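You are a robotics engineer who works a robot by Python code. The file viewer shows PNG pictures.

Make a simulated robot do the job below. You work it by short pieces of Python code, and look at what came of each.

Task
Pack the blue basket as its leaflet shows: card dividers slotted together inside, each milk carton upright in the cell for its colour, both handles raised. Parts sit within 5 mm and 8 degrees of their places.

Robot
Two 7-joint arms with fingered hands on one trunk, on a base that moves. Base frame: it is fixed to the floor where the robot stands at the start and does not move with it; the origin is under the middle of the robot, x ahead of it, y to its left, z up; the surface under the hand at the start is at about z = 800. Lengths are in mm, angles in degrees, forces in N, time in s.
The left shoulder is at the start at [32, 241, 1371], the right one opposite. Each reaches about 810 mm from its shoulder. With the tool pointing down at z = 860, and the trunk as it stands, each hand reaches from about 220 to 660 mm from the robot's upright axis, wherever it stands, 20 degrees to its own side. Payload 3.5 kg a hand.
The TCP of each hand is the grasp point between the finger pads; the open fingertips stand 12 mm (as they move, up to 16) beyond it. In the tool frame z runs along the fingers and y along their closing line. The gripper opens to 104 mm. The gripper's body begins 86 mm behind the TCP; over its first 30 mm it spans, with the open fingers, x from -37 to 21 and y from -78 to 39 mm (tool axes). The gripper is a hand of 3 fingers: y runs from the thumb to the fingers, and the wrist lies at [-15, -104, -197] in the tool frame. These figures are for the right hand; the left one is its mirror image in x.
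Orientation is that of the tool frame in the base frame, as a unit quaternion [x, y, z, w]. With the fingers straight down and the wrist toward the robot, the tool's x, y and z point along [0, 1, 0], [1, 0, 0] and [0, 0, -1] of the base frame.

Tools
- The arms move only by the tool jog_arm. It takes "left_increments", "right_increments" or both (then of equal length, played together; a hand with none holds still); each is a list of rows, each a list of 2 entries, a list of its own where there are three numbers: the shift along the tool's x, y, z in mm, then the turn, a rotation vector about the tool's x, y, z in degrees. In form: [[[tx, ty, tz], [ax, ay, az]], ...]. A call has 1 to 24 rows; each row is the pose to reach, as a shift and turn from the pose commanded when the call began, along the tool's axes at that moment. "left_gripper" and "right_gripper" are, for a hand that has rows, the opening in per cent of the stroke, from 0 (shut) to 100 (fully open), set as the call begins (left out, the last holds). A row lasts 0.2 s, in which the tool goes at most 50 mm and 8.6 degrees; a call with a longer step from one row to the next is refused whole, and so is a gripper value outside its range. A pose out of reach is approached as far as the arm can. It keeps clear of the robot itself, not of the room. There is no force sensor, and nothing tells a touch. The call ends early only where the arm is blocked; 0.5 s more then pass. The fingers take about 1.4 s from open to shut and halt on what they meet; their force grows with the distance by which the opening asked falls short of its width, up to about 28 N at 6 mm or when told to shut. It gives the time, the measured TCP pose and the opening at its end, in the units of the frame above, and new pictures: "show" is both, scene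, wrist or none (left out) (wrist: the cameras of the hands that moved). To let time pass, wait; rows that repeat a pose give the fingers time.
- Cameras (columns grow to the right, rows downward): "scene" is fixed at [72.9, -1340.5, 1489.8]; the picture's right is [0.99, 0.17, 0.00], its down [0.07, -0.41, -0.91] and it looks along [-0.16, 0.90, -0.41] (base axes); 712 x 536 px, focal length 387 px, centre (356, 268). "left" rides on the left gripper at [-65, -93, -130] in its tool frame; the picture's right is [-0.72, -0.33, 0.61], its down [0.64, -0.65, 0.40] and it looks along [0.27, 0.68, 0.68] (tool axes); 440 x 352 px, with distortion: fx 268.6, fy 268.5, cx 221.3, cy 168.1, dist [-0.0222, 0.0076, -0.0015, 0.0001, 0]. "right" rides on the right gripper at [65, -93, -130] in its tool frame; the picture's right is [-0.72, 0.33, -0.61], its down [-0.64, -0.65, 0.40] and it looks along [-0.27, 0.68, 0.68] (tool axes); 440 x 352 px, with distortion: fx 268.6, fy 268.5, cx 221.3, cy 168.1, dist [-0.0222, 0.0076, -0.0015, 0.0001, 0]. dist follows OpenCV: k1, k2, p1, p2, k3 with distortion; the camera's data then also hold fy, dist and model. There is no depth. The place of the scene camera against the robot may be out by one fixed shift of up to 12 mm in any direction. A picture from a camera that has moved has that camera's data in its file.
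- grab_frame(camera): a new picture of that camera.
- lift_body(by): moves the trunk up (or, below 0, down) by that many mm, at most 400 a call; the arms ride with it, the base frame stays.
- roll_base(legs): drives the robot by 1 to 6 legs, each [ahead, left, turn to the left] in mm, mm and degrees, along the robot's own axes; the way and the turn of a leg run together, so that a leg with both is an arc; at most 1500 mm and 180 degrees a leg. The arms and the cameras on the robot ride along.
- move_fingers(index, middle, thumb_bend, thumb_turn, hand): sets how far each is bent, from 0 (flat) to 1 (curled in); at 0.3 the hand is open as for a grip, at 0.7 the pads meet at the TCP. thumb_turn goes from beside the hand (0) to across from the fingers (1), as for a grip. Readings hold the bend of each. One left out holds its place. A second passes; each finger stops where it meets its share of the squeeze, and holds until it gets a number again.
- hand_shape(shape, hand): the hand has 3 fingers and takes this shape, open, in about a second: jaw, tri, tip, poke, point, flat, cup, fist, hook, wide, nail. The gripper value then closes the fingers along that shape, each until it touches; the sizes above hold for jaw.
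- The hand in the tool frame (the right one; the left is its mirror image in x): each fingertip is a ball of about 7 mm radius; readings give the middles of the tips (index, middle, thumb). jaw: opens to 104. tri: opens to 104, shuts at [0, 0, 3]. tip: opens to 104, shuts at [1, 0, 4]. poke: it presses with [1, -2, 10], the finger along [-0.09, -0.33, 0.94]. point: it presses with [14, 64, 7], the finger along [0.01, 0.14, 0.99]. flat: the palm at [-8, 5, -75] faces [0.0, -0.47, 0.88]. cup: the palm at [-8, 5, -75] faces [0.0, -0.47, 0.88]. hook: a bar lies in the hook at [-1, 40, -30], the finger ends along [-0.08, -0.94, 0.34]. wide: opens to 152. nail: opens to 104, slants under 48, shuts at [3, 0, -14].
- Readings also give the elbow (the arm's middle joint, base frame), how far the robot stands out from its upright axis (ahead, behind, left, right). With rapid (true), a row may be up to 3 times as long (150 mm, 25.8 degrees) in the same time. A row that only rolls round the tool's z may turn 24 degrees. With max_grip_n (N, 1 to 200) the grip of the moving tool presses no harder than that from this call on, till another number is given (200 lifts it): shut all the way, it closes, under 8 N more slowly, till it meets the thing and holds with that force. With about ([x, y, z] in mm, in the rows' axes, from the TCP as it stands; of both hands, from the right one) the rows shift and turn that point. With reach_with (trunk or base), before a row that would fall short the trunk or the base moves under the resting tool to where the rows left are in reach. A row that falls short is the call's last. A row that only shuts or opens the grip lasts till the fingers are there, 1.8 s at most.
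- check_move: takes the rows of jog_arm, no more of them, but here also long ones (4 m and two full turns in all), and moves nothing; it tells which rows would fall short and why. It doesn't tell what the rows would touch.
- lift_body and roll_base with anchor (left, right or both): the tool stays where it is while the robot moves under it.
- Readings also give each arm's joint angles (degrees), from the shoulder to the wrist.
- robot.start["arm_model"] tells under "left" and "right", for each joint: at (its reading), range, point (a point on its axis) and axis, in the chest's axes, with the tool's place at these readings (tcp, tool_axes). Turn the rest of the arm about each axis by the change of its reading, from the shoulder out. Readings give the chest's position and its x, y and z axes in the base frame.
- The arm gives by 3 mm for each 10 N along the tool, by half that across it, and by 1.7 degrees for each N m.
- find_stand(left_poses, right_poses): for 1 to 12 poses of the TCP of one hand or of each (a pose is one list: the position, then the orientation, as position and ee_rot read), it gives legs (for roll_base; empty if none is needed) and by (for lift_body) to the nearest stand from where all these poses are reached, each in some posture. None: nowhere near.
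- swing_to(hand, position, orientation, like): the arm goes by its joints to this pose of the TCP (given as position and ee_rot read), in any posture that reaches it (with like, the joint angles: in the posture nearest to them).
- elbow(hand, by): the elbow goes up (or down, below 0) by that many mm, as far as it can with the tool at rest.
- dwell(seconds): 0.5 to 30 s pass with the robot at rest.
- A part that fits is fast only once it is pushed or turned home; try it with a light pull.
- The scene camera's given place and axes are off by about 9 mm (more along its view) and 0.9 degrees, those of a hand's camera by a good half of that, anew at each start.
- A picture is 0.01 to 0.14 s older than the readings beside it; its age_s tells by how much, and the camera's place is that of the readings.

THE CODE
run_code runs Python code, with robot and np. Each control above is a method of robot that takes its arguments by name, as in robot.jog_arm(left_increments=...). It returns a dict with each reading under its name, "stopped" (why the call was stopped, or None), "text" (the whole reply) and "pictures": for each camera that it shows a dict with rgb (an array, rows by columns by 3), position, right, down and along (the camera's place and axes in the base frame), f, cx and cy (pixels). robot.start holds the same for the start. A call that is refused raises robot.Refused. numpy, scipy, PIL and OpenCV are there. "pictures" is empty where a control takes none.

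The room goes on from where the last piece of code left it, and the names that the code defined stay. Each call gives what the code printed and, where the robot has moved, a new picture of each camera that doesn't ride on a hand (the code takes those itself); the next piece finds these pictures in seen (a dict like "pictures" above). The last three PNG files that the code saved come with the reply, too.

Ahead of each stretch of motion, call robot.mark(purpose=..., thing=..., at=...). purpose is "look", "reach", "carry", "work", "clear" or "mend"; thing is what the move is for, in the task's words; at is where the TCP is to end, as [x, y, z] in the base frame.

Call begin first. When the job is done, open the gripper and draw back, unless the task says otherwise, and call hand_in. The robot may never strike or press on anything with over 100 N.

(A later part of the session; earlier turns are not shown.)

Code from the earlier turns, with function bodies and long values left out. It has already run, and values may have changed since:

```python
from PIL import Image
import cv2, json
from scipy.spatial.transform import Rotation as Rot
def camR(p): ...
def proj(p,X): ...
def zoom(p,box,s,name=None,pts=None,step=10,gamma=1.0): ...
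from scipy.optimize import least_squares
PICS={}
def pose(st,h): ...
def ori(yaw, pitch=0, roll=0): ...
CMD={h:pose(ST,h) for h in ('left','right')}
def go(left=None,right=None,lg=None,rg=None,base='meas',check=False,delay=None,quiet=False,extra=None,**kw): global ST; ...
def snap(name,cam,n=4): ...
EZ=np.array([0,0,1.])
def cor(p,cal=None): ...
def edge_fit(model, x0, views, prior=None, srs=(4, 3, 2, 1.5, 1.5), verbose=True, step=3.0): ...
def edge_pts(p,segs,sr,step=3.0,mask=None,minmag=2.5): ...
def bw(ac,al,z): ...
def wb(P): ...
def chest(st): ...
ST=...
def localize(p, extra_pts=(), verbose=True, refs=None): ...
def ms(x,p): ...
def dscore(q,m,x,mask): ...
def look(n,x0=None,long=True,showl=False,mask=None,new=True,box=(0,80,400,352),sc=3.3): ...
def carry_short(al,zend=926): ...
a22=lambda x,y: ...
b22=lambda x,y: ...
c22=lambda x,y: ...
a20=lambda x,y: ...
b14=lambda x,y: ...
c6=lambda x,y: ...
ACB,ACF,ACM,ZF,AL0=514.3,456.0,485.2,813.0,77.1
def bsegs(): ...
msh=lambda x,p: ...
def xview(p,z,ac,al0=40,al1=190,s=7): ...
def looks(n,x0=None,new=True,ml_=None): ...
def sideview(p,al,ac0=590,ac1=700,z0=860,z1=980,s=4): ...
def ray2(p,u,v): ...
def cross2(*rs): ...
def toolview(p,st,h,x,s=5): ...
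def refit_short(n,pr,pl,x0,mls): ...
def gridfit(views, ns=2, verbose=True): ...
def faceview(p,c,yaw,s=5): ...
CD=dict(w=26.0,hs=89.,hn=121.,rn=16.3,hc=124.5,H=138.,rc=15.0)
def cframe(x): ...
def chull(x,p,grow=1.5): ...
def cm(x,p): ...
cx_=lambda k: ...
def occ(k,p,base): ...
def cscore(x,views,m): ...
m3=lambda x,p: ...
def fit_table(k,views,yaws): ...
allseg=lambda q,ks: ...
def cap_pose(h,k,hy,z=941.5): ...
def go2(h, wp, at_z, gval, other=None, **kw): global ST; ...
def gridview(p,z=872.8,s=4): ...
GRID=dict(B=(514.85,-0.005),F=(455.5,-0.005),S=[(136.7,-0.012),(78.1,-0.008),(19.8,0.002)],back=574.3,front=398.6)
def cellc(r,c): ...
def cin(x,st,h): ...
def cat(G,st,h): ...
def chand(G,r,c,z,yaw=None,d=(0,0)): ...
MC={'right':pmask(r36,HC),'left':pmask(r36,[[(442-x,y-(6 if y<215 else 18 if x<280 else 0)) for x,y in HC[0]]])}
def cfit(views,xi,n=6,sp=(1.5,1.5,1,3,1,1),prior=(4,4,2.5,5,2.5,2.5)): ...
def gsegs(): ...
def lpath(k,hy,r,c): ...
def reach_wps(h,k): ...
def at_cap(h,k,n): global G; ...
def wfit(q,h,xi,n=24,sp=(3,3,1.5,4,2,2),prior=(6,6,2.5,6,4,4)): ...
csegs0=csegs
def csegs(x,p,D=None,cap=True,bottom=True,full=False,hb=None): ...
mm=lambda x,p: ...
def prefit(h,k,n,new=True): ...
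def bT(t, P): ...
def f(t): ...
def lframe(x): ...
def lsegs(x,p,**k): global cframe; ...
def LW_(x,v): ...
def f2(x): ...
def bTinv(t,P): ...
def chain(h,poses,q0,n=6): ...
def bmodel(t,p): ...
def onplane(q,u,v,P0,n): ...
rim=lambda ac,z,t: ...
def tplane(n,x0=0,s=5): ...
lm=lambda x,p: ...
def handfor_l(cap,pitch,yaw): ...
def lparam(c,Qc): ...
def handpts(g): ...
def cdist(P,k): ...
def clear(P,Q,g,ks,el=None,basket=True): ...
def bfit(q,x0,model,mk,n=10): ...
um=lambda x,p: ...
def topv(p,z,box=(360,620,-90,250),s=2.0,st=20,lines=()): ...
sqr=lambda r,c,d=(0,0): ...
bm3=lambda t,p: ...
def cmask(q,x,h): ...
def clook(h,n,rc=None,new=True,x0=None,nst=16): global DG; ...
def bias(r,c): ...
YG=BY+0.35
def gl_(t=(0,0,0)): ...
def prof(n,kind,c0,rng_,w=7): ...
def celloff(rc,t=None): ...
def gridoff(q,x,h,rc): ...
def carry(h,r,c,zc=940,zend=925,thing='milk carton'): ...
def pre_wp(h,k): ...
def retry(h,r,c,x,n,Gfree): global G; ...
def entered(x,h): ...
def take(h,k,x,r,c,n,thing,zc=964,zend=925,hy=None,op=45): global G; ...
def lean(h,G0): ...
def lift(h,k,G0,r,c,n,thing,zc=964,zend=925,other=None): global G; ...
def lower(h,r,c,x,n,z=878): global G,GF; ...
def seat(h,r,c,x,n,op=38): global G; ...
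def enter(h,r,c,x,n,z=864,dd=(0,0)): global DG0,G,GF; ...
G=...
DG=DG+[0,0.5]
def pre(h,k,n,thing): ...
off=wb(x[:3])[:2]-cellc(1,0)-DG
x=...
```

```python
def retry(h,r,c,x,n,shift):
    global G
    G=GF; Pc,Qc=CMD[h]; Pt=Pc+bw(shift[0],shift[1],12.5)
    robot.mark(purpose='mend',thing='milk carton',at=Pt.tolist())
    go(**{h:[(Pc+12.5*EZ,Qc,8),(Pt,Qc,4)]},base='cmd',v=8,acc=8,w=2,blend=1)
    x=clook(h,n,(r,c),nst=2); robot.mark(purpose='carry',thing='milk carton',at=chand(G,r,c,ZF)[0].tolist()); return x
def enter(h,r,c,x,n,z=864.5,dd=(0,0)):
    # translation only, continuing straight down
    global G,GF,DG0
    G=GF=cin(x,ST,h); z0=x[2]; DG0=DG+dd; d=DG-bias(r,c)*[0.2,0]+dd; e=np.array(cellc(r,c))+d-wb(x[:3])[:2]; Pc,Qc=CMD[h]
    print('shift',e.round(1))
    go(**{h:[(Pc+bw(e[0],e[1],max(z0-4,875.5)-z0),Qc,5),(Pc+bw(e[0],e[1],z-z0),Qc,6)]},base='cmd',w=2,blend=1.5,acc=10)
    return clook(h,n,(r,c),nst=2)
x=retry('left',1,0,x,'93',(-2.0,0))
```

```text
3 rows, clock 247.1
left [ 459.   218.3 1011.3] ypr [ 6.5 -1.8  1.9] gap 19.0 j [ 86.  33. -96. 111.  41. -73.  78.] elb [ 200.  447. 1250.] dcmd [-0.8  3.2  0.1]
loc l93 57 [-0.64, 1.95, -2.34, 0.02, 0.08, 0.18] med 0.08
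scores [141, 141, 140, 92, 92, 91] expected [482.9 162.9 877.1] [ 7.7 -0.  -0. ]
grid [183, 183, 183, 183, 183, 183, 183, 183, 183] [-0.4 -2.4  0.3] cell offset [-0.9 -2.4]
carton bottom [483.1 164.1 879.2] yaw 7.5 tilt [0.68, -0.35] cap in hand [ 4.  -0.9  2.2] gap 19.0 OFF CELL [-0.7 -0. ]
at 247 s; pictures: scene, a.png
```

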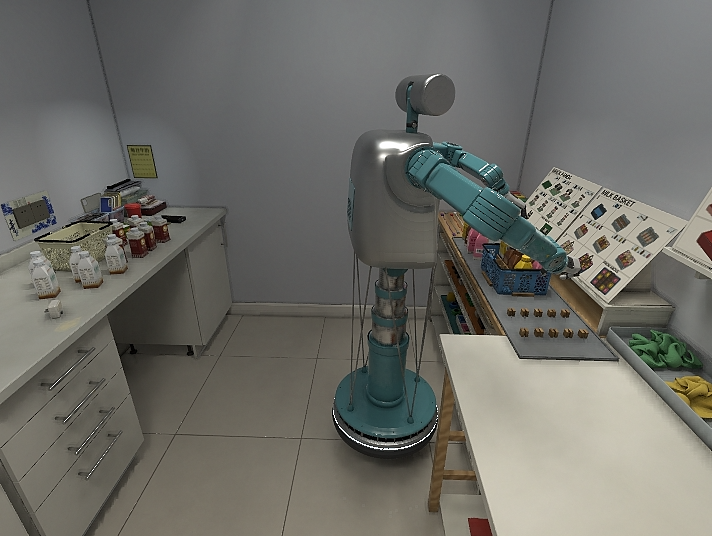

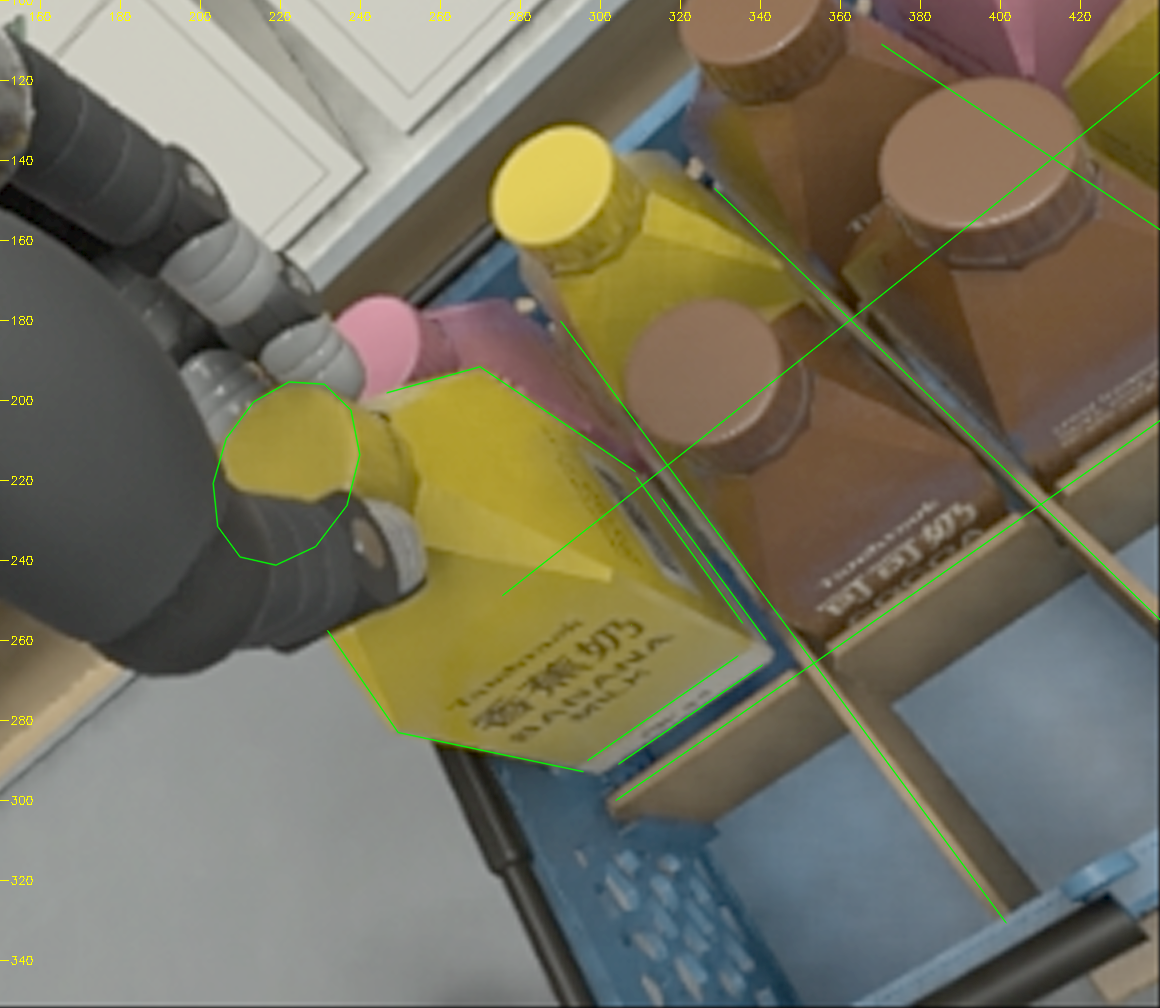

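```python
x=enter('left',1,0,x,'94',dd=(-0.8,0))
off=wb(x[:3])[:2]-cellc(1,0)-DG
if entered(x,'left') and off[1]<1.4: x=seat('left',1,0,x,'95')
```

```text
shift [-0.1  0. ]
3 rows, clock 248.0
left [457.9 218.5 997.3] ypr [ 6.5 -1.8  2.1] gap 19.0 j [ 84.  33. -97. 110.  38. -72.  79.] elb [ 196.  446. 1242.] dcmd [-1.8  3.4  0.8]
loc l94 49 [-0.22, 2.24, -1.61, 0.02, 0.05, 0.05] med 0.09
scores [121, 120, 120, 119, 109, 79] expected [482.1 164.8 865.2] [ 7.5  0.8 -0.3]
grid [155, 155, 155, 155, 155, 155, 154, 154, 154] [-0.2 -2.5  0.4] cell offset [-0.9 -2.5]
carton bottom [482.9 164.2 864.6] yaw 7.4 tilt [0.68, -0.85] cap in hand [ 3.9 -1.2  2.8] gap 19.0 OFF CELL [-1.   0.2]
5 rows, clock 249.4
left [461.7 218.1 946.4] ypr [ 6.4 -1.6  1.3] gap 19.2 j [  79.   31. -100.  104.   33.  -66.   80.] elb [ 197.  443. 1213.] dcmd [0.1 1.9 2.5]
grip left gap 41.1 [[-6.0, 26.7, 3.9], [11.2, 27.2, 3.3], [-0.1, -28.6, 2.9]] [461.8, 219.3, 943.8] 250.8 None
loc l95 24 [-0.66, 1.88, -2.46, 0.02, 0.11, 0.02] med 0.11
seated [485.6 165.9 814.7] 7.0 cell [483.9 164. ] gap before 19.2
at 251 s; pictures: scene, a.png, c.png
```

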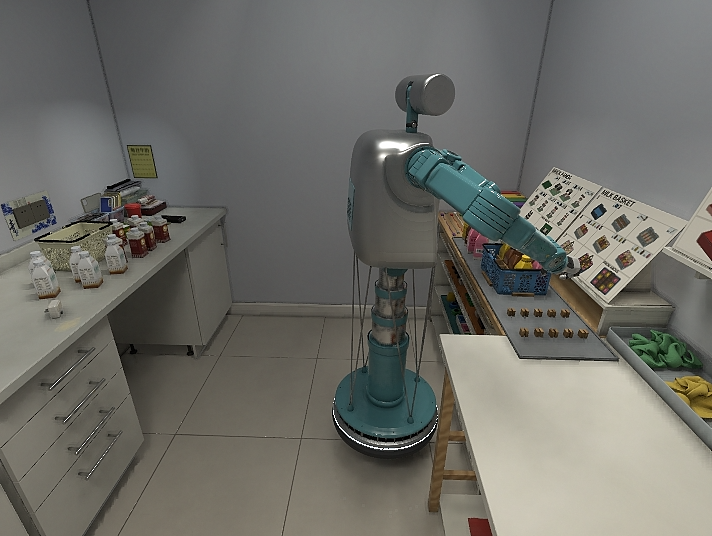

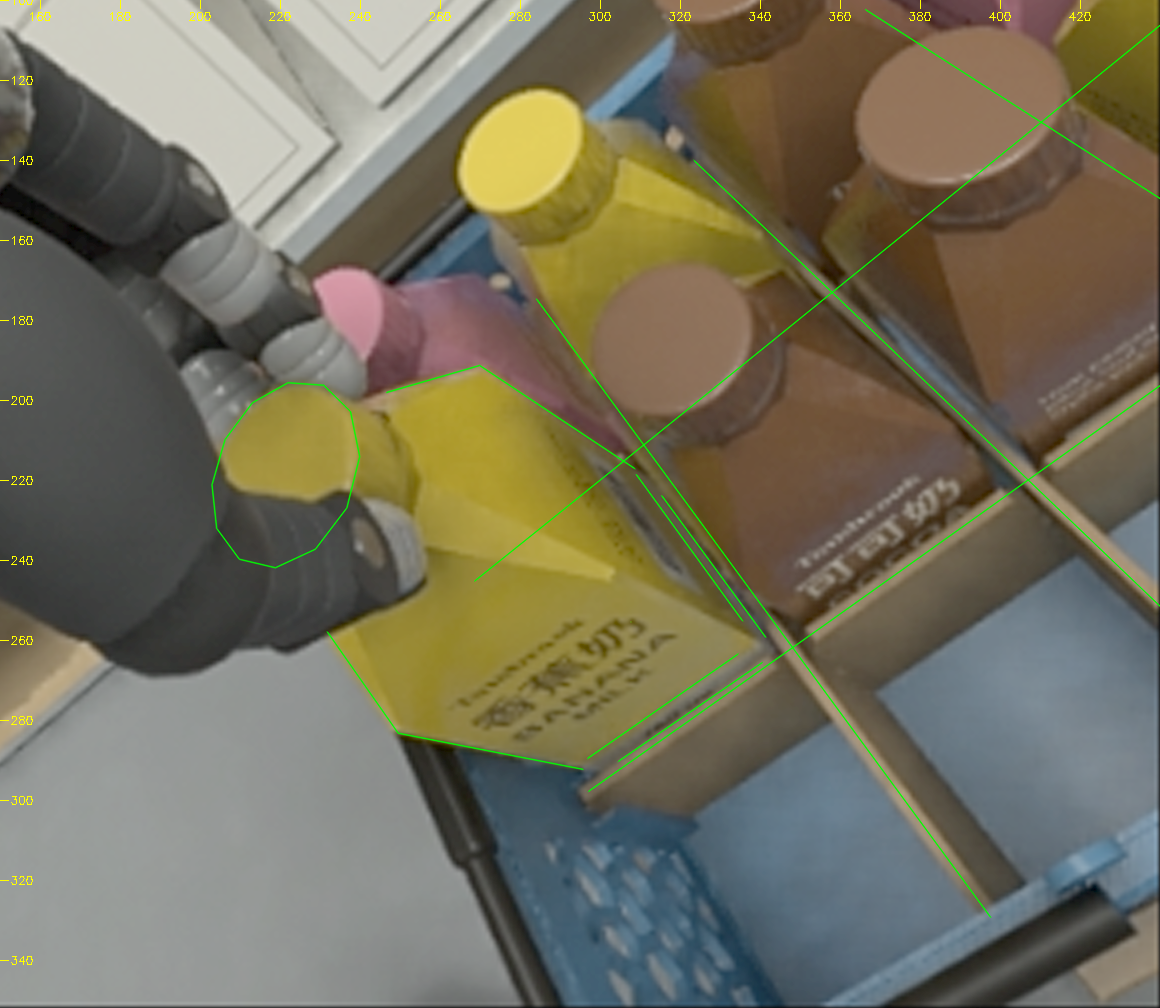

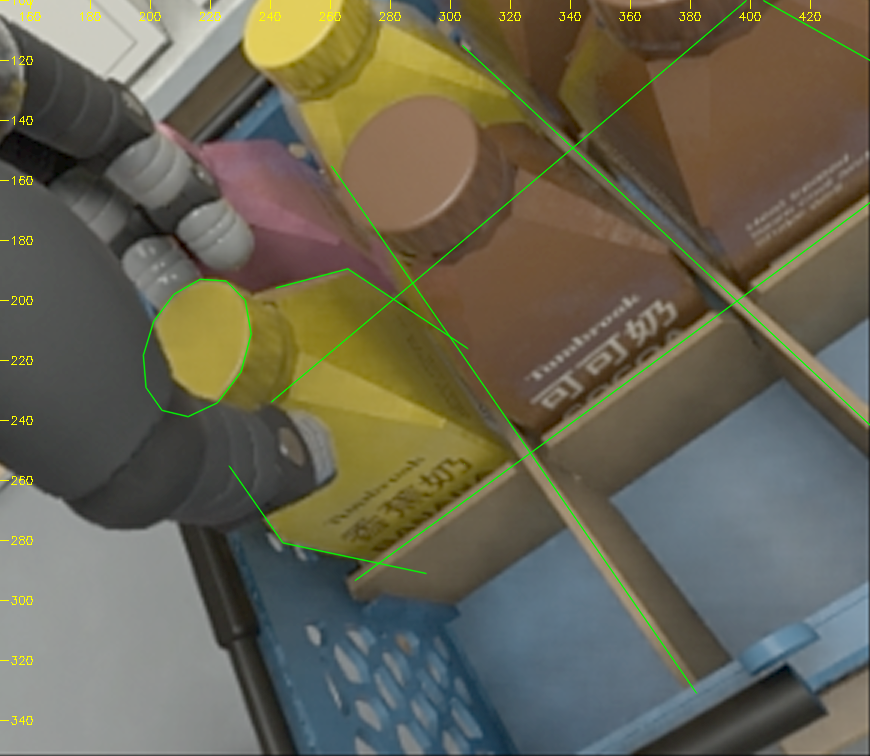

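```python
print([(n,wb(cor(PICS[n])['position']).round().tolist()) for n in ('l88','l95','r79','r84','l85')])
box=(375,470,20,210)
ims=[topv(cor(PICS[n]),906,box,5.5,10,[sqr(2,c,celloff((2,c))) for c in range(4)]) for n in ('l95','l88')]
Image.fromarray(np.vstack(ims)).save('a.png')
box=(375,470,-60,130)
ims=[topv(cor(PICS[n]),906,box,5.5,10,[sqr(2,c,celloff((2,c))) for c in range(4)]) for n in ('r79','r84')]
Image.fromarray(np.vstack(ims)).save('b.png')
print([np.round(np.array(cellc(2,c))+celloff((2,c)),1) for c in range(4)])
```

```text
[('l88', [381.0, 34.0, 1077.0]), ('l95', [380.0, 94.0, 1076.0]), ('r79', [394.0, 50.0, 1069.0]), ('r84', [395.0, 112.0, 1072.0]), ('l85', [384.0, 33.0, 1190.0])]
[array([425.4, 164.3]), array([425.8, 105.1]), array([426.3,  46.2]), array([426.7, -13.1])]
at 251 s; pictures: a.png, b.png
```

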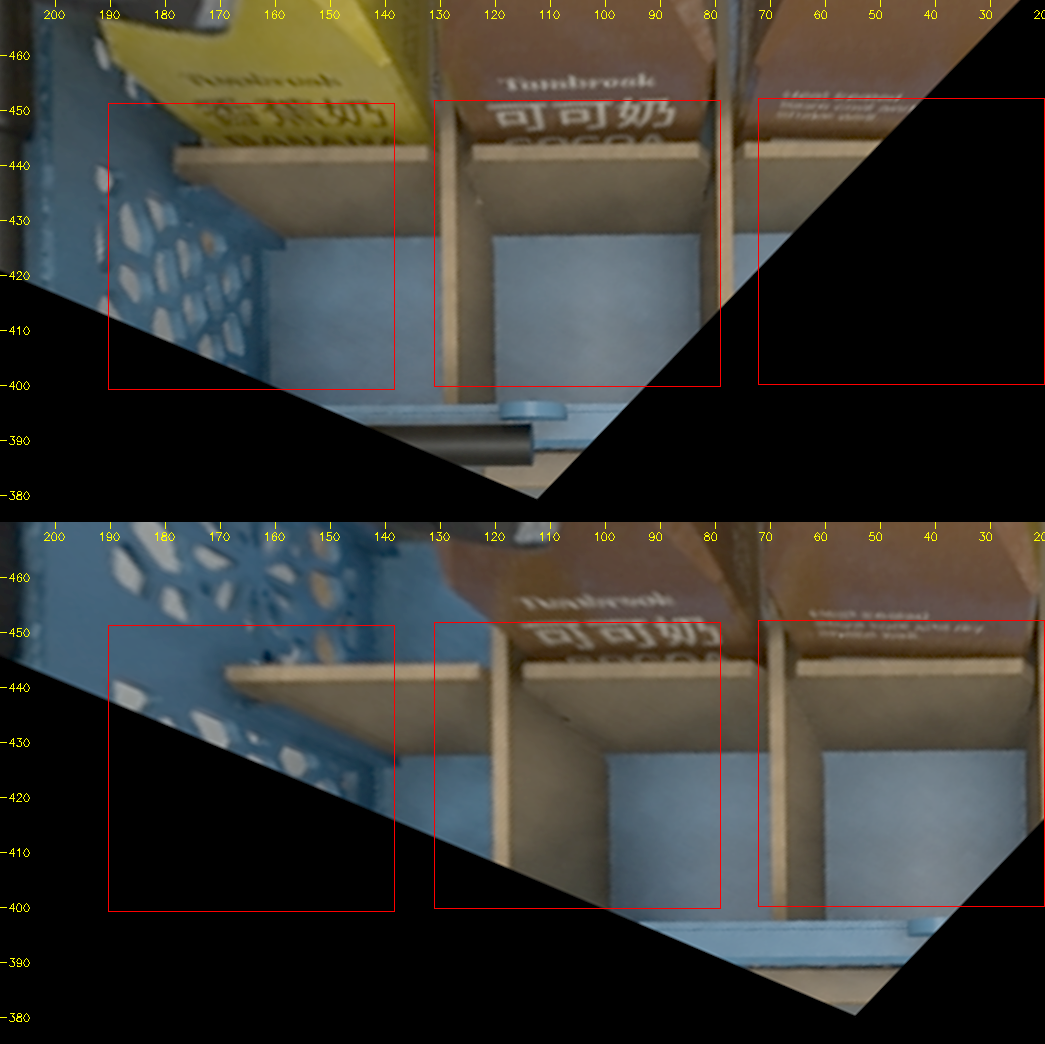

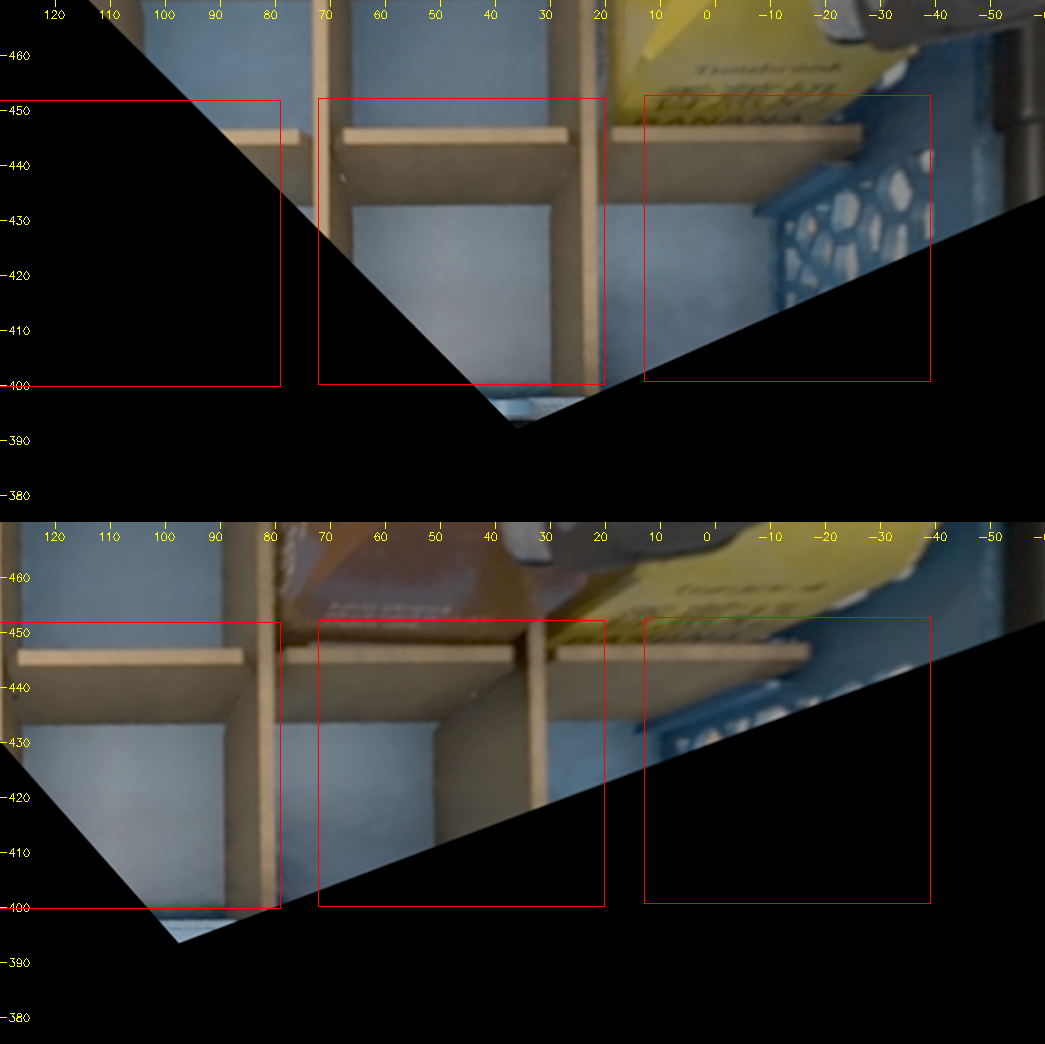

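```python
GRID['front']=397.7
def bias(r,c): return np.array([{0:-4.,1:0.,2:3.4}[r],{0:-1.,1:0.,2:0.,3:1.}[c]])
x=pre('left','p1','96','pink milk carton')
ch=chest(ST)
chain('left',[('now',*pose(ST,'left')),('lift',pose(ST,'left')[0]+[0,0,105],ori(-15)),('over',bw(430,-17,1073),ori(6,-2,2)),('in',bw(426,-17,945),ori(6,-2,2))],ST['left_joint angles'])
```

```text
7 rows, clock 252.6
left [371.5 348.2 966.4] ypr [-15.3  -0.1  -0.2] gap 40.7 j [  86.   65. -106.  117.   53.  -39.   38.] elb [  60.  534. 1260.] dcmd [-2.2  4.  -0.7]
loc l96 14 [-0.42, 0.82, -1.67, 0.03, 0.12, -0.04] med 0.2
p1 scores [113, 113, 111, 111, 111, 111] [374.7 349.3 811.5 -15.2] was [373.9 348.8 809.3 -15.2]
now [  83.   65. -102.  117.   53.  -40.   37.] err 0.0 margin 26.8 j 4 elbow [  53.  536. 1254.]
lift [ 85.  69. -84. 123.  69. -56.  29.] err 0.0 margin 21.3 j 4 elbow [  39.  541. 1271.]
over [ 94.   3. -93. 102.  54. -90.  91.] err 0.0 margin 17.5 j 4 elbow [ 276.  310. 1287.]
in [  79.    2. -102.   96.   38.  -82.   94.] err 0.0 margin 24.6 j 2 elbow [ 266.  301. 1206.]
at 253 s; pictures: scene, a.png
```

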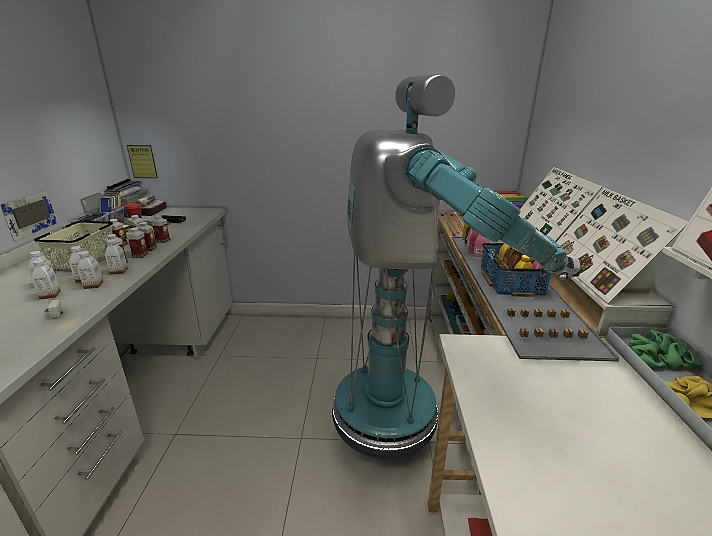

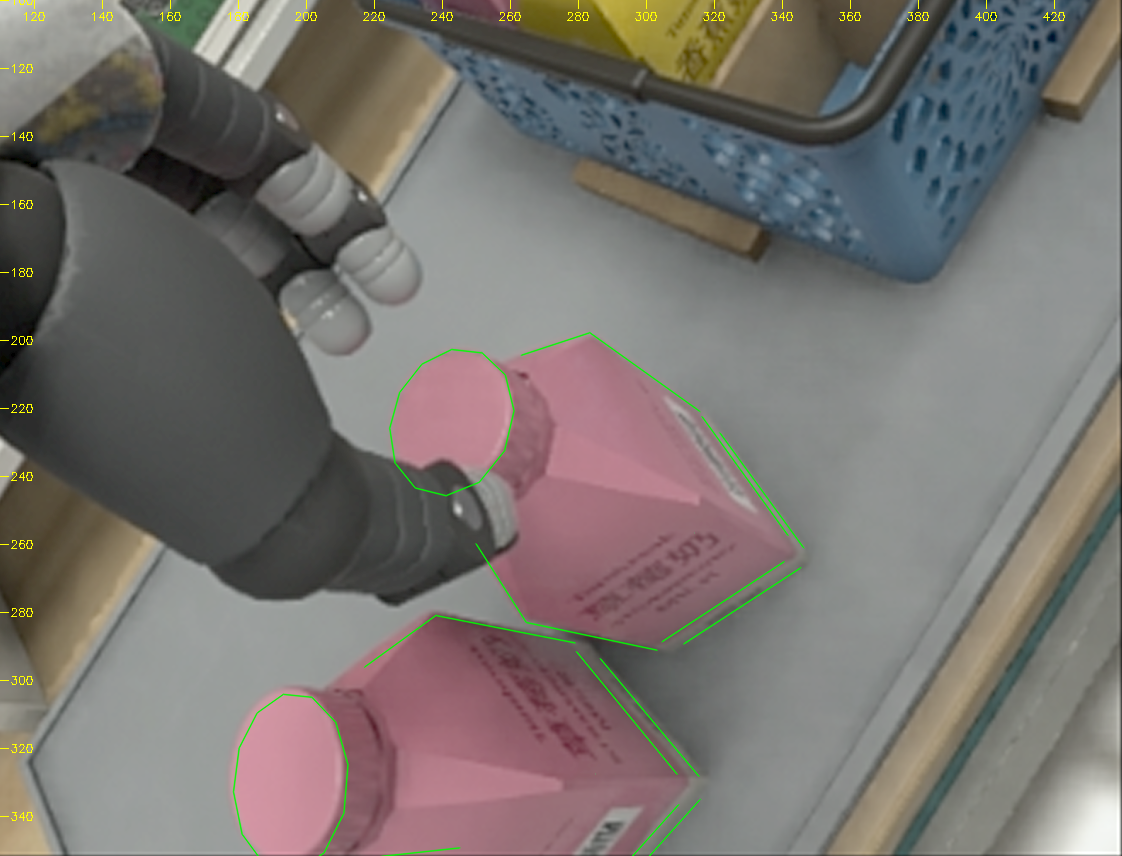

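```python
P,Q=pose(ST,'left')
r_=go(left=[(P+[0,0,108],None),(bw(430,-17,1075),ori(6,-2,2)),(bw(426,-17,945),ori(6,-2,2))],check=True)
if 'every row is in reach' in r_['text']:
    x=take('left','p1',x,2,3,'97','pink milk carton',zc=942,zend=928)
```

```text
13 rows: every row is in reach
left fingertips at the last pose, as now bent (base frame): [[453.0, 32.0, 941.0], [451.0, 49.0, 942.0], [398.0, 33.0, 945.0]]
3 rows, clock 253.6
left [373.8 345.4 944. ] ypr [-15.3  -0.1  -0.1] gap 45.8 j [  82.   63. -106.  115.   49.  -37.   40.] elb [  66.  532. 1248.] dcmd [-2.2  2.5  0.9]
cap in hand before [ 4.  -0.2  2.5]
grip left gap 23.5 [[-6.7, 15.0, 4.9], [11.0, 19.6, 4.2], [0.2, -24.2, 2.7]] [373.7, 345.2, 944.2] 255.2 None
13 rows, clock 258.2
left [ 431.7   37.6 1059.7] ypr [ 7.6 -1.7  1.8] gap 21.1 j [ 94.   2. -97. 104.  50. -89.  97.] elb [ 277.  307. 1288.] dcmd [ 2.5  2.8 -0.1]
loc l97 51 [-0.73, 0.72, -2.01, 0.01, 0.04, 0.02] med 0.07
scores [134, 133, 132, 132, 132, 89] expected [433.2 -11.6 927.3] [7.6 0.2 0. ]
grid [115, 115, 114, 114, 114, 114, 113, 112, 112] [ 0.  -3.   0.3] cell offset [ 0.5 -3.4]
carton bottom [434.2 -14.8 925. ] yaw 10.6 tilt [-1.18, -0.93] cap in hand [ 5.2 -0.7  4.9] gap 21.1 OFF CELL [ 7.6 -1.2]
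at 258 s; pictures: scene, a.png
```

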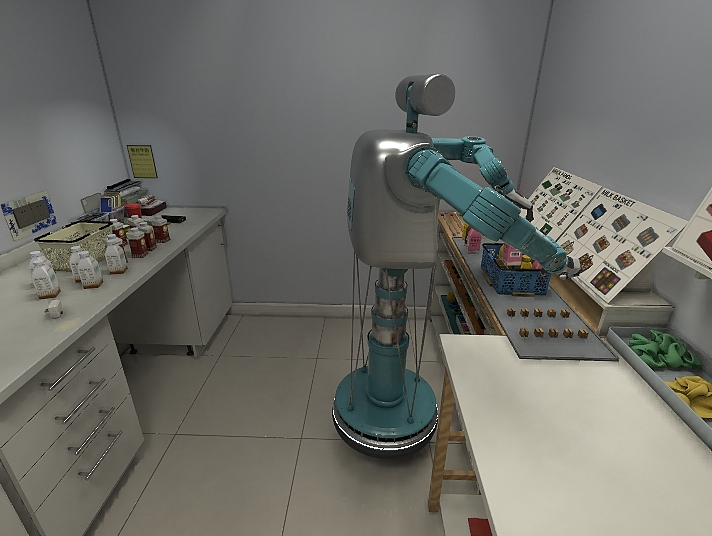

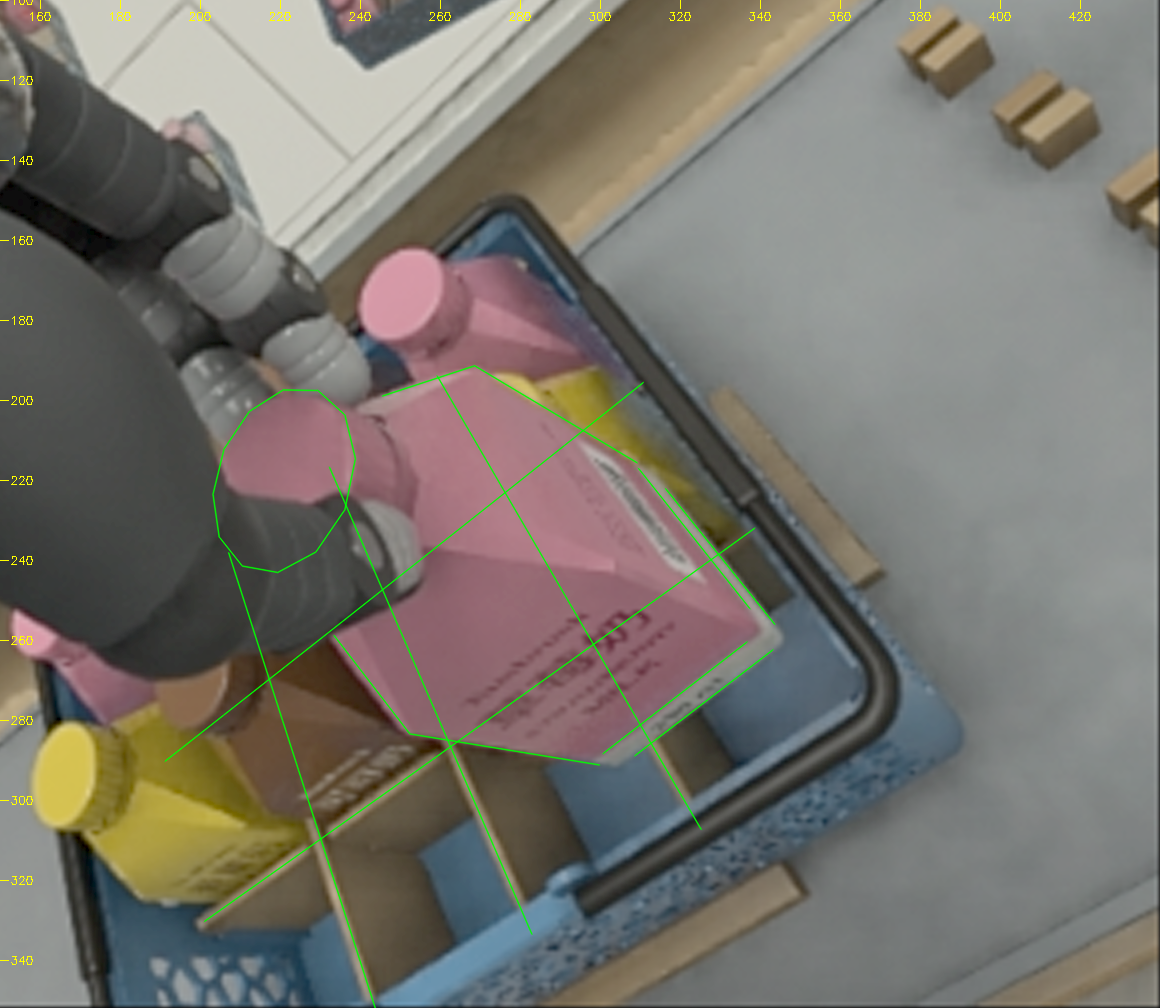

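```python
def incam(x,q):
    Rc=Rot.from_matrix(camR(q).T); c,Qc=cframe(x); return Rc.inv().apply(c-q['position']),Rc.inv()*Qc
def fromcam(GC,q):
    Rc=Rot.from_matrix(camR(q).T); Qc=Rc*GC[1]; zc=Qc.apply([0,0,1.]); ax=np.cross(EZ,zc); n=np.linalg.norm(ax); rv=ax/max(n,1e-9)*np.arcsin(n)
    yw=(Rot.from_rotvec(rv).inv()*Qc).as_rotvec(degrees=True)[2]; return np.r_[q['position']+Rc.apply(GC[0]),yw,np.degrees(rv[:2])]
def flook(h,n,rc):
    # front row: the rim hides the carton's foot, so keep its pose in the camera from the look above the rim
    global DG
    q=localize(snap(h[0]+n,h)); xi=fromcam(GC,q); top=lambda x,p:csegs0(x,p,bottom=False)
    x=edge_fit(top,xi,[(q,MC[h])],prior=(1,1,1,1,.5,.5),srs=(3,1.5,1),step=2,verbose=False)
    DG,t=gridoff(q,xi,h,rc)
    print('rigid',wb(xi[:3]),xi[3:].round(2),'OFF',(wb(xi[:3])[:2]-cellc(*rc)-DG).round(1),'| refit',wb(x[:3]),x[3:].round(2),'score',cscore(xi,[(q,MC[h])],top),cscore(x,[(q,MC[h])],top),'gap',ST[h+'_finger_gap'])
    zoom(q,(150,100,440,352),4,'a.png',step=20,gamma=.6,pts=[np.array(s_) for s_ in csegs(xi,q)]+[bT([t[0],t[1],0,0,0,t[2]],g_) for g_ in gsegs()]); return xi,x
def flower(h,r,c,x,n,nprev,z=879):
    global G,GF,GC
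    GC=incam(x,cor(PICS[h[0]+nprev])); G=cin(x,ST,h); z0=x[2]; b=bias(r,c)+DG
    go(**{h:[chand(G,r,c,z0-8,YG,d=b)+(8,),chand(G,r,c,900,YG,d=b)+(12,),chand(G,r,c,890,YG,d=DG)+(9,),chand(G,r,c,z,YG,d=DG)+(8,)]},w=3,blend=3,acc=16)
    xi,x=flook(h,n,(r,c)); GF=cin(xi,ST,h); return xi
x=flower('left',2,3,x,'98','97')
```

```text
11 rows, clock 260.9
left [ 423.4   35.2 1012.9] ypr [ 4.6 -0.8  2.7] gap 20.7 j [  90.    2. -102.  103.   45.  -85.   97.] elb [ 276.  303. 1264.] dcmd [ 0.1  3.2 -0.8]
loc l98 38 [0.07, 0.51, -2.4, 0.01, -0.01, 0.07] med 0.09
grid [99, 99, 99, 98, 98, 98, 98, 98, 98] [ 0.2 -2.3  0.4] cell offset [ 0.8 -2.7]
rigid [425.3 -13.7 879.5] [ 7.7 -0.3  0.2] OFF [-1.5 -0.8] | refit [425.4 -10.9 880.2] [ 9.2  0.7 -0.1] score 15 62 gap 20.7
at 261 s; pictures: scene, a.png
```

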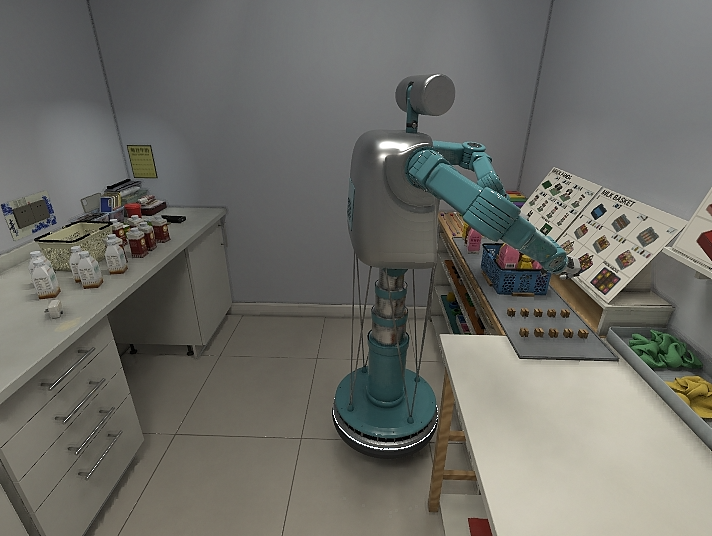

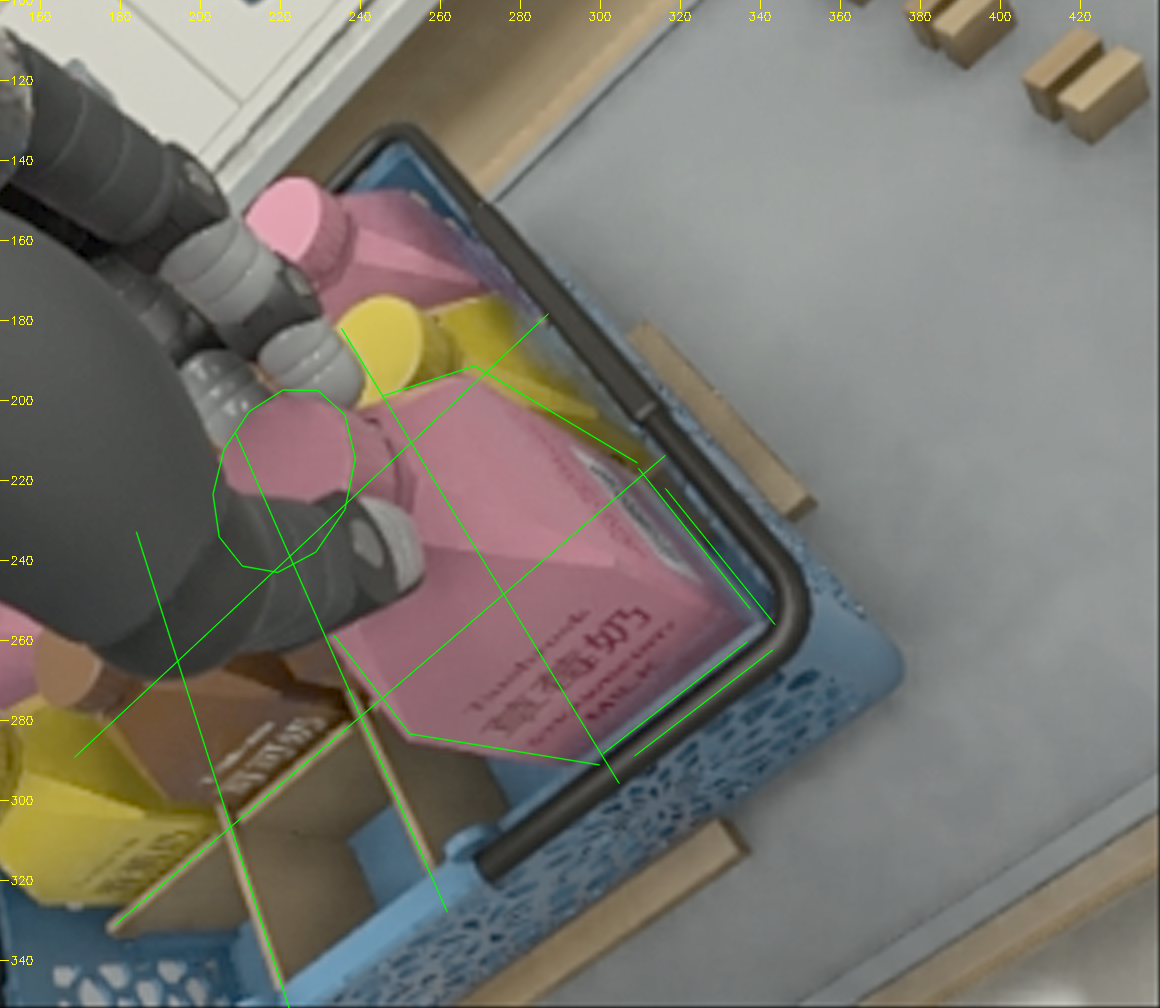

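```python
def track_carton(qa,xa,qb,xb0,h):
    ca,Qa=cframe(xa); cam=Qa.inv().apply(qa['position']-ca); w=CD['w']; ob=[]
    ga,gb=[cv2.resize(cv2.cvtColor(q_['rgb'].astype(np.uint8),cv2.COLOR_RGB2GRAY).astype(np.float32),None,fx=4,fy=4,interpolation=cv2.INTER_CUBIC) for q_ in (qa,qb)]
    hp=lambda g_:g_-cv2.GaussianBlur(g_,(0,0),8); ga,gb=hp(ga),hp(gb); hw=16; sr=18
    for a in (0,90,180,270):
        n=np.array([np.cos(np.radians(a)),np.sin(np.radians(a)),0]); t=np.cross(EZ,n)
        if n@cam<w+10: continue
        for z in range(28,90,10):
            for s_ in (-16,-8,0,8,16):
                L_=n*w+t*s_+z*EZ; u=proj(qa,ca+Qa.apply(L_))[0]
                if not MC[h][int(u[1]),int(u[0])]: continue
                U=(u*4+1.5).round().astype(int); T_=ga[U[1]-hw:U[1]+hw+1,U[0]-hw:U[0]+hw+1]
                if T_.std()<2.0: continue
                r_=cv2.matchTemplate(gb[U[1]-hw-sr:U[1]+hw+sr+1,U[0]-hw-sr:U[0]+hw+sr+1],T_,cv2.TM_CCOEFF_NORMED); _,mx,_,(i,j)=cv2.minMaxLoc(r_)
                if mx>0.85 and 0<i<2*sr and 0<j<2*sr: ob.append((L_,u+np.array([i-sr,j-sr])/4))
    L_=np.array([o[0] for o in ob]); U=np.array([o[1] for o in ob]); top=lambda x,p:csegs0(x,p,bottom=False); x=np.array(xb0)
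    for sr_ in (3,1.5,1):
        e=edge_pts(qb,top(x,qb),sr_,mask=MC[h],step=2); I=e[:,0].astype(int)
        def f(y):
            c,Qy=cframe(y); S_=np.array(top(y,qb)); P_=S_[I,0]+(S_[I,1]-S_[I,0])*e[:,1:2]
            return np.r_[((proj(qb,c+Qy.apply(L_))-U)/0.3).ravel() if len(ob) else [],((proj(qb,P_)-e[:,2:4])*e[:,4:6]).sum(1)/0.6,(y-xb0)/[3,3,0.7,3,2,2]]
        s_=least_squares(f,x,loss='cauchy',f_scale=1.5); x=s_.x
    print('track',len(ob),'med',np.median(abs(s_.fun[:2*len(ob)]))*.3 if len(ob) else None,wb(x[:3]),x[3:].round(2)); return x
q97=cor(PICS['l97']); q98=cor(PICS['l98']); x97=fromcam(GC,q97)
xt=track_carton(q97,x97,q98,x,'left'); print('OFF',wb(xt[:3])[:2]-cellc(2,3)-DG)
print('S2',prof('l98','S',17,(415,440)),'S1',prof('l98','S',76,(415,448)),'F',prof('l98','L',455.5,(30,70)),prof('l98','L',455,(85,125)))
zoom(q98,(210,170,370,320),7,'a.png',step=20,gamma=.6,pts=[np.array(s_) for s_ in csegs(xt,q98)])
```

```text
track 33 med 0.1458670877069892 [424.5 -11.9 880.1] [10.6  0.3  0.2]
OFF [-2.3  1. ]
S2 (np.float64(18.8), np.float64(8.8)) S1 (np.float64(75.4), np.float64(3.2)) F (np.float64(458.0), np.float64(9.0)) (np.float64(455.5), np.float64(3.4))
at 261 s; pictures: a.png
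```

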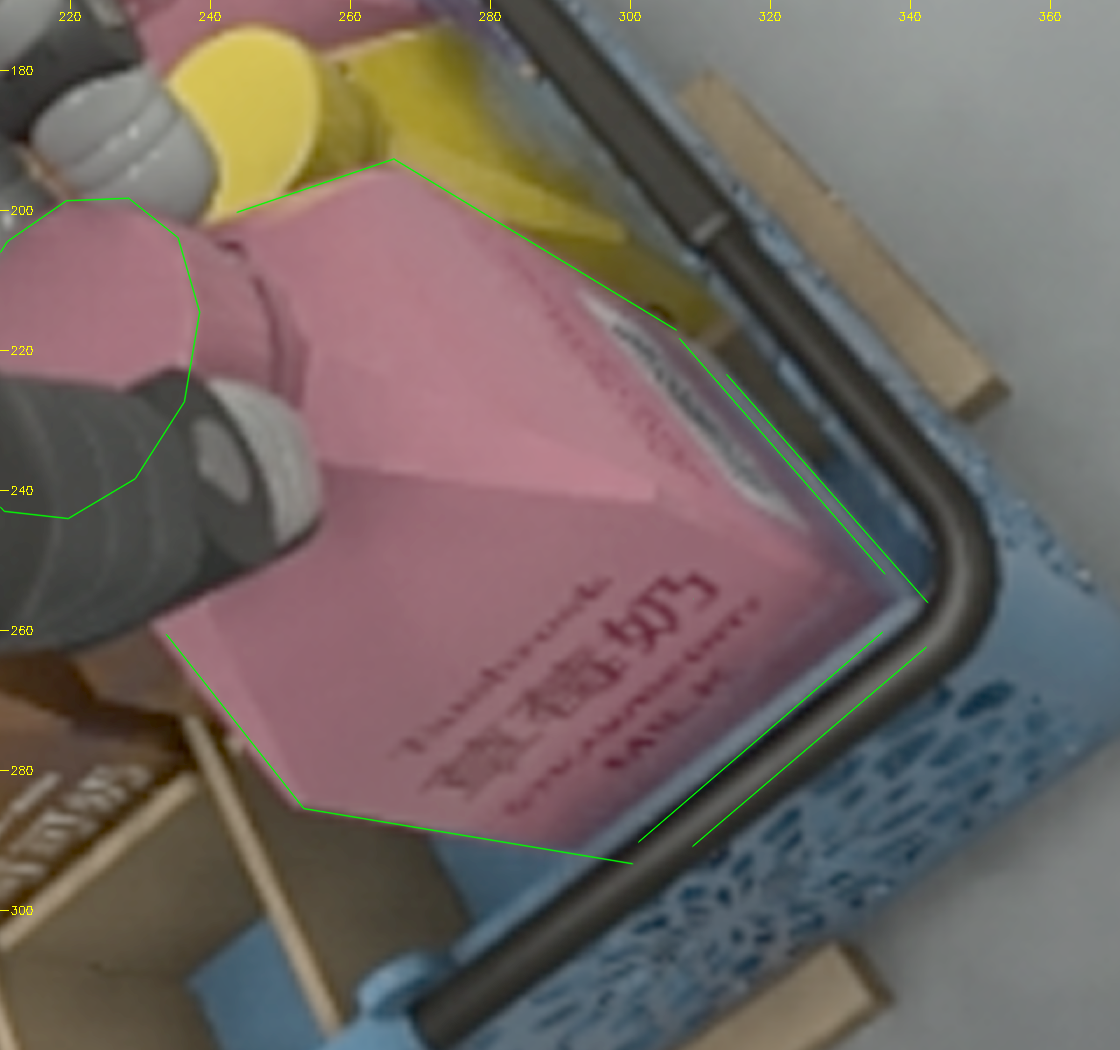

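```python
def flook(h,n,rc):
    global DG,REF
    q=localize(snap(h[0]+n,h)); xi=fromcam(GC,q); xt=track_carton(REF[0],REF[1],q,xi,h)
    DG,t=gridoff(q,xt,h,rc); print('rigid',wb(xi[:3]),xi[3:].round(2),'| OFF',(wb(xt[:3])[:2]-cellc(*rc)-DG).round(1),'gap',ST[h+'_finger_gap'])
    zoom(q,(150,100,440,352),4,'a.png',step=20,gamma=.6,pts=[np.array(s_) for s_ in csegs(xt,q)]+[bT([t[0],t[1],0,0,0,t[2]],g_) for g_ in gsegs()]); return xt
REF=(q97,x97); GC=incam(xt,q98); G=cin(xt,ST,'left')
go(left=[chand(G,2,3,877.5,YG,d=DG+[-0.3,-0.3])],v=4,acc=5,w=1.5)
x=flook('left','99',(2,3))
```

```text
3 rows, clock 261.7
left [ 424.4   34.1 1010.7] ypr [ 1.5 -0.9  2.4] gap 20.7 j [  90.    3. -102.  104.   45.  -82.   94.] elb [ 273.  311. 1264.] dcmd [-0.3  2.4 -0.5]
loc l99 40 [0.48, 2.02, -1.8, 0.02, -0.06, 0.09] med 0.1
track 35 med 0.1362913124671934 [426.  -12.6 877.2] [ 7.8  0.  -0.2]
grid [104, 104, 104, 104, 104, 104, 104, 104, 104] [ 0.4 -2.8  0.3] cell offset [ 0.8 -3.1]
rigid [425.5 -12.  877. ] [7.5 0.2 0.2] | OFF [-0.9  0.7] gap 20.7
at 262 s; pictures: scene, a.png
```

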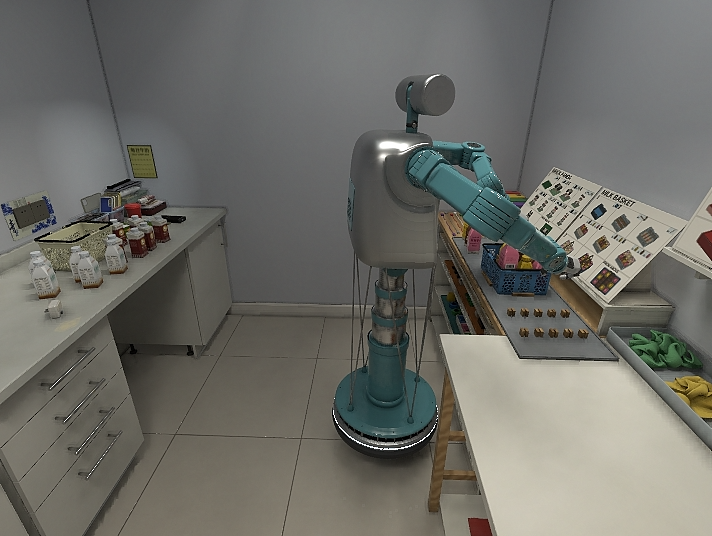

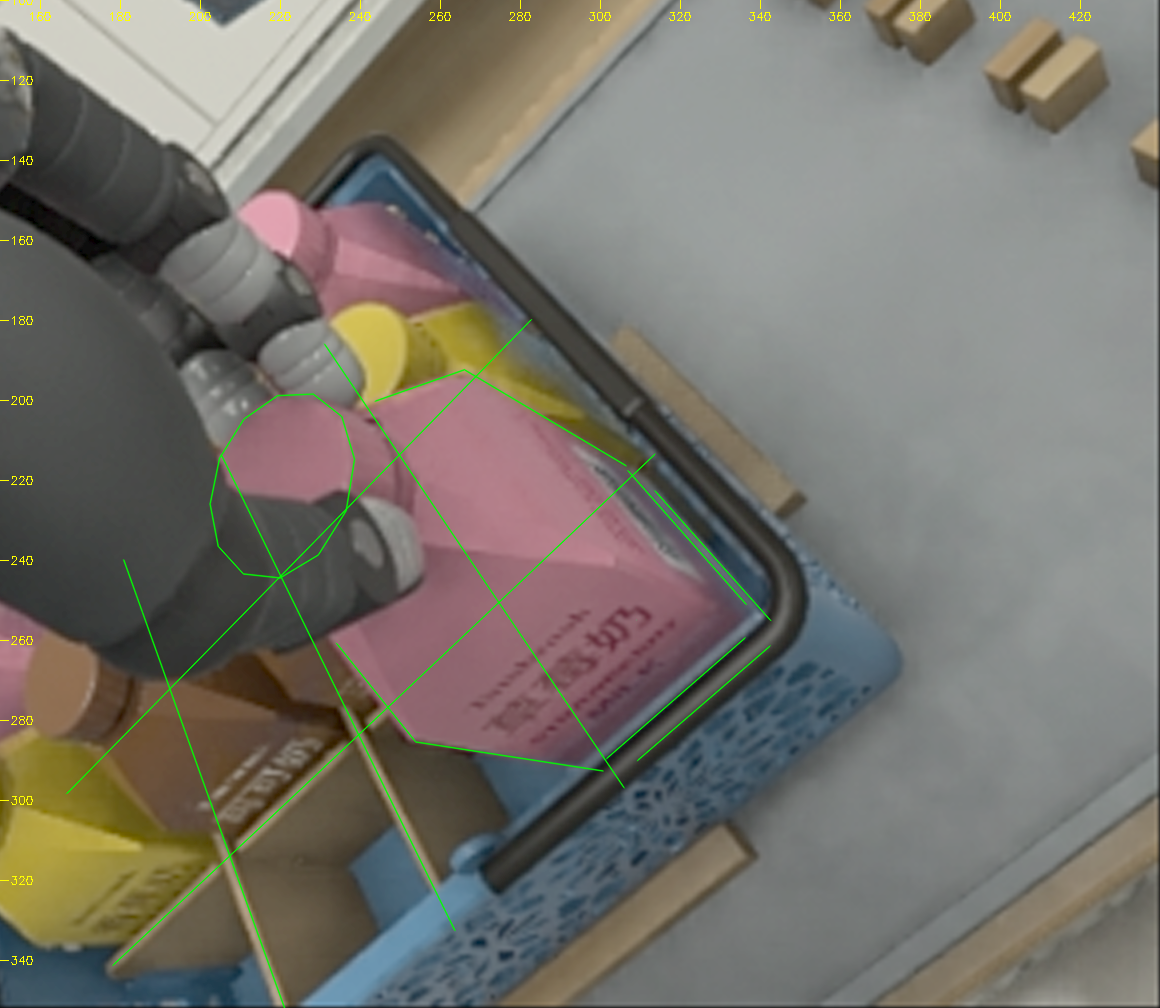

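```python
def fenter(h,r,c,x,n,z=864.5,dd=(-0.8,0)):
    global G,GF,DG0,GC
    G=GF=cin(x,ST,h); z0=x[2]; DG0=DG+np.array(dd)*0.5; e=np.array(cellc(r,c))+DG+dd-wb(x[:3])[:2]; Pc,Qc=CMD[h]
    GC=incam(x,cor(PICS[[k for k in PICS if k[0]==h[0]][-1]])); print('shift',e.round(1))
    go(**{h:[(Pc+bw(e[0],e[1],min(max(z0-4,875.5)-z0,-1)),Qc,5),(Pc+bw(e[0],e[1],z-z0),Qc,6)]},base='cmd',w=2,blend=1.5,acc=10)
    return flook(h,n,(r,c))
x=fenter('left',2,3,x,'100')
if entered(x,'left'): x=seat('left',2,3,x,'101')
```

```text
shift [ 0.1 -0.7]
3 rows, clock 262.5
left [426.5  33.2 998.8] ypr [ 1.5 -0.9  2.4] gap 20.0 j [  89.    2. -103.  103.   43.  -82.   94.] elb [ 275.  306. 1259.] dcmd [1.6 2.1 0.4]
loc l100 36 [0.35, 1.01, -1.58, 0.02, -0.04, 0.07] med 0.1
track 30 med 0.12741956400452636 [428.  -13.6 864.6] [ 7.  -0.1 -0.3]
grid [111, 110, 110, 110, 110, 110, 76, 76, 76] [ 1.  -2.8  0.3] cell offset [ 1.5 -3.1]
rigid [427.3 -13.3 865.2] [ 7.8  0.1 -0.2] | OFF [ 0.5 -0.2] gap 20.0
5 rows, clock 264.0
left [424.8  33.7 947.4] ypr [ 1.6 -1.   2.5] gap 20.0 j [  84.    1. -108.   99.   38.  -78.   97.] elb [ 271.  302. 1227.] dcmd [0.6 2.5 1.8]
grip left gap 42.0 [[-6.4, 27.1, 4.0], [10.8, 27.9, 3.9], [0.3, -28.6, 2.8]] [423.6, 35.0, 945.6] 265.6 None
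loc l101 26 [-0.31, 1.46, -1.6, 0.02, 0.03, 0.09] med 0.08
seated [427.8 -12.8 813.9] 4.8 cell [427.5 -13.4] gap before 20.0
at 266 s; pictures: scene, a.png, c.png
```

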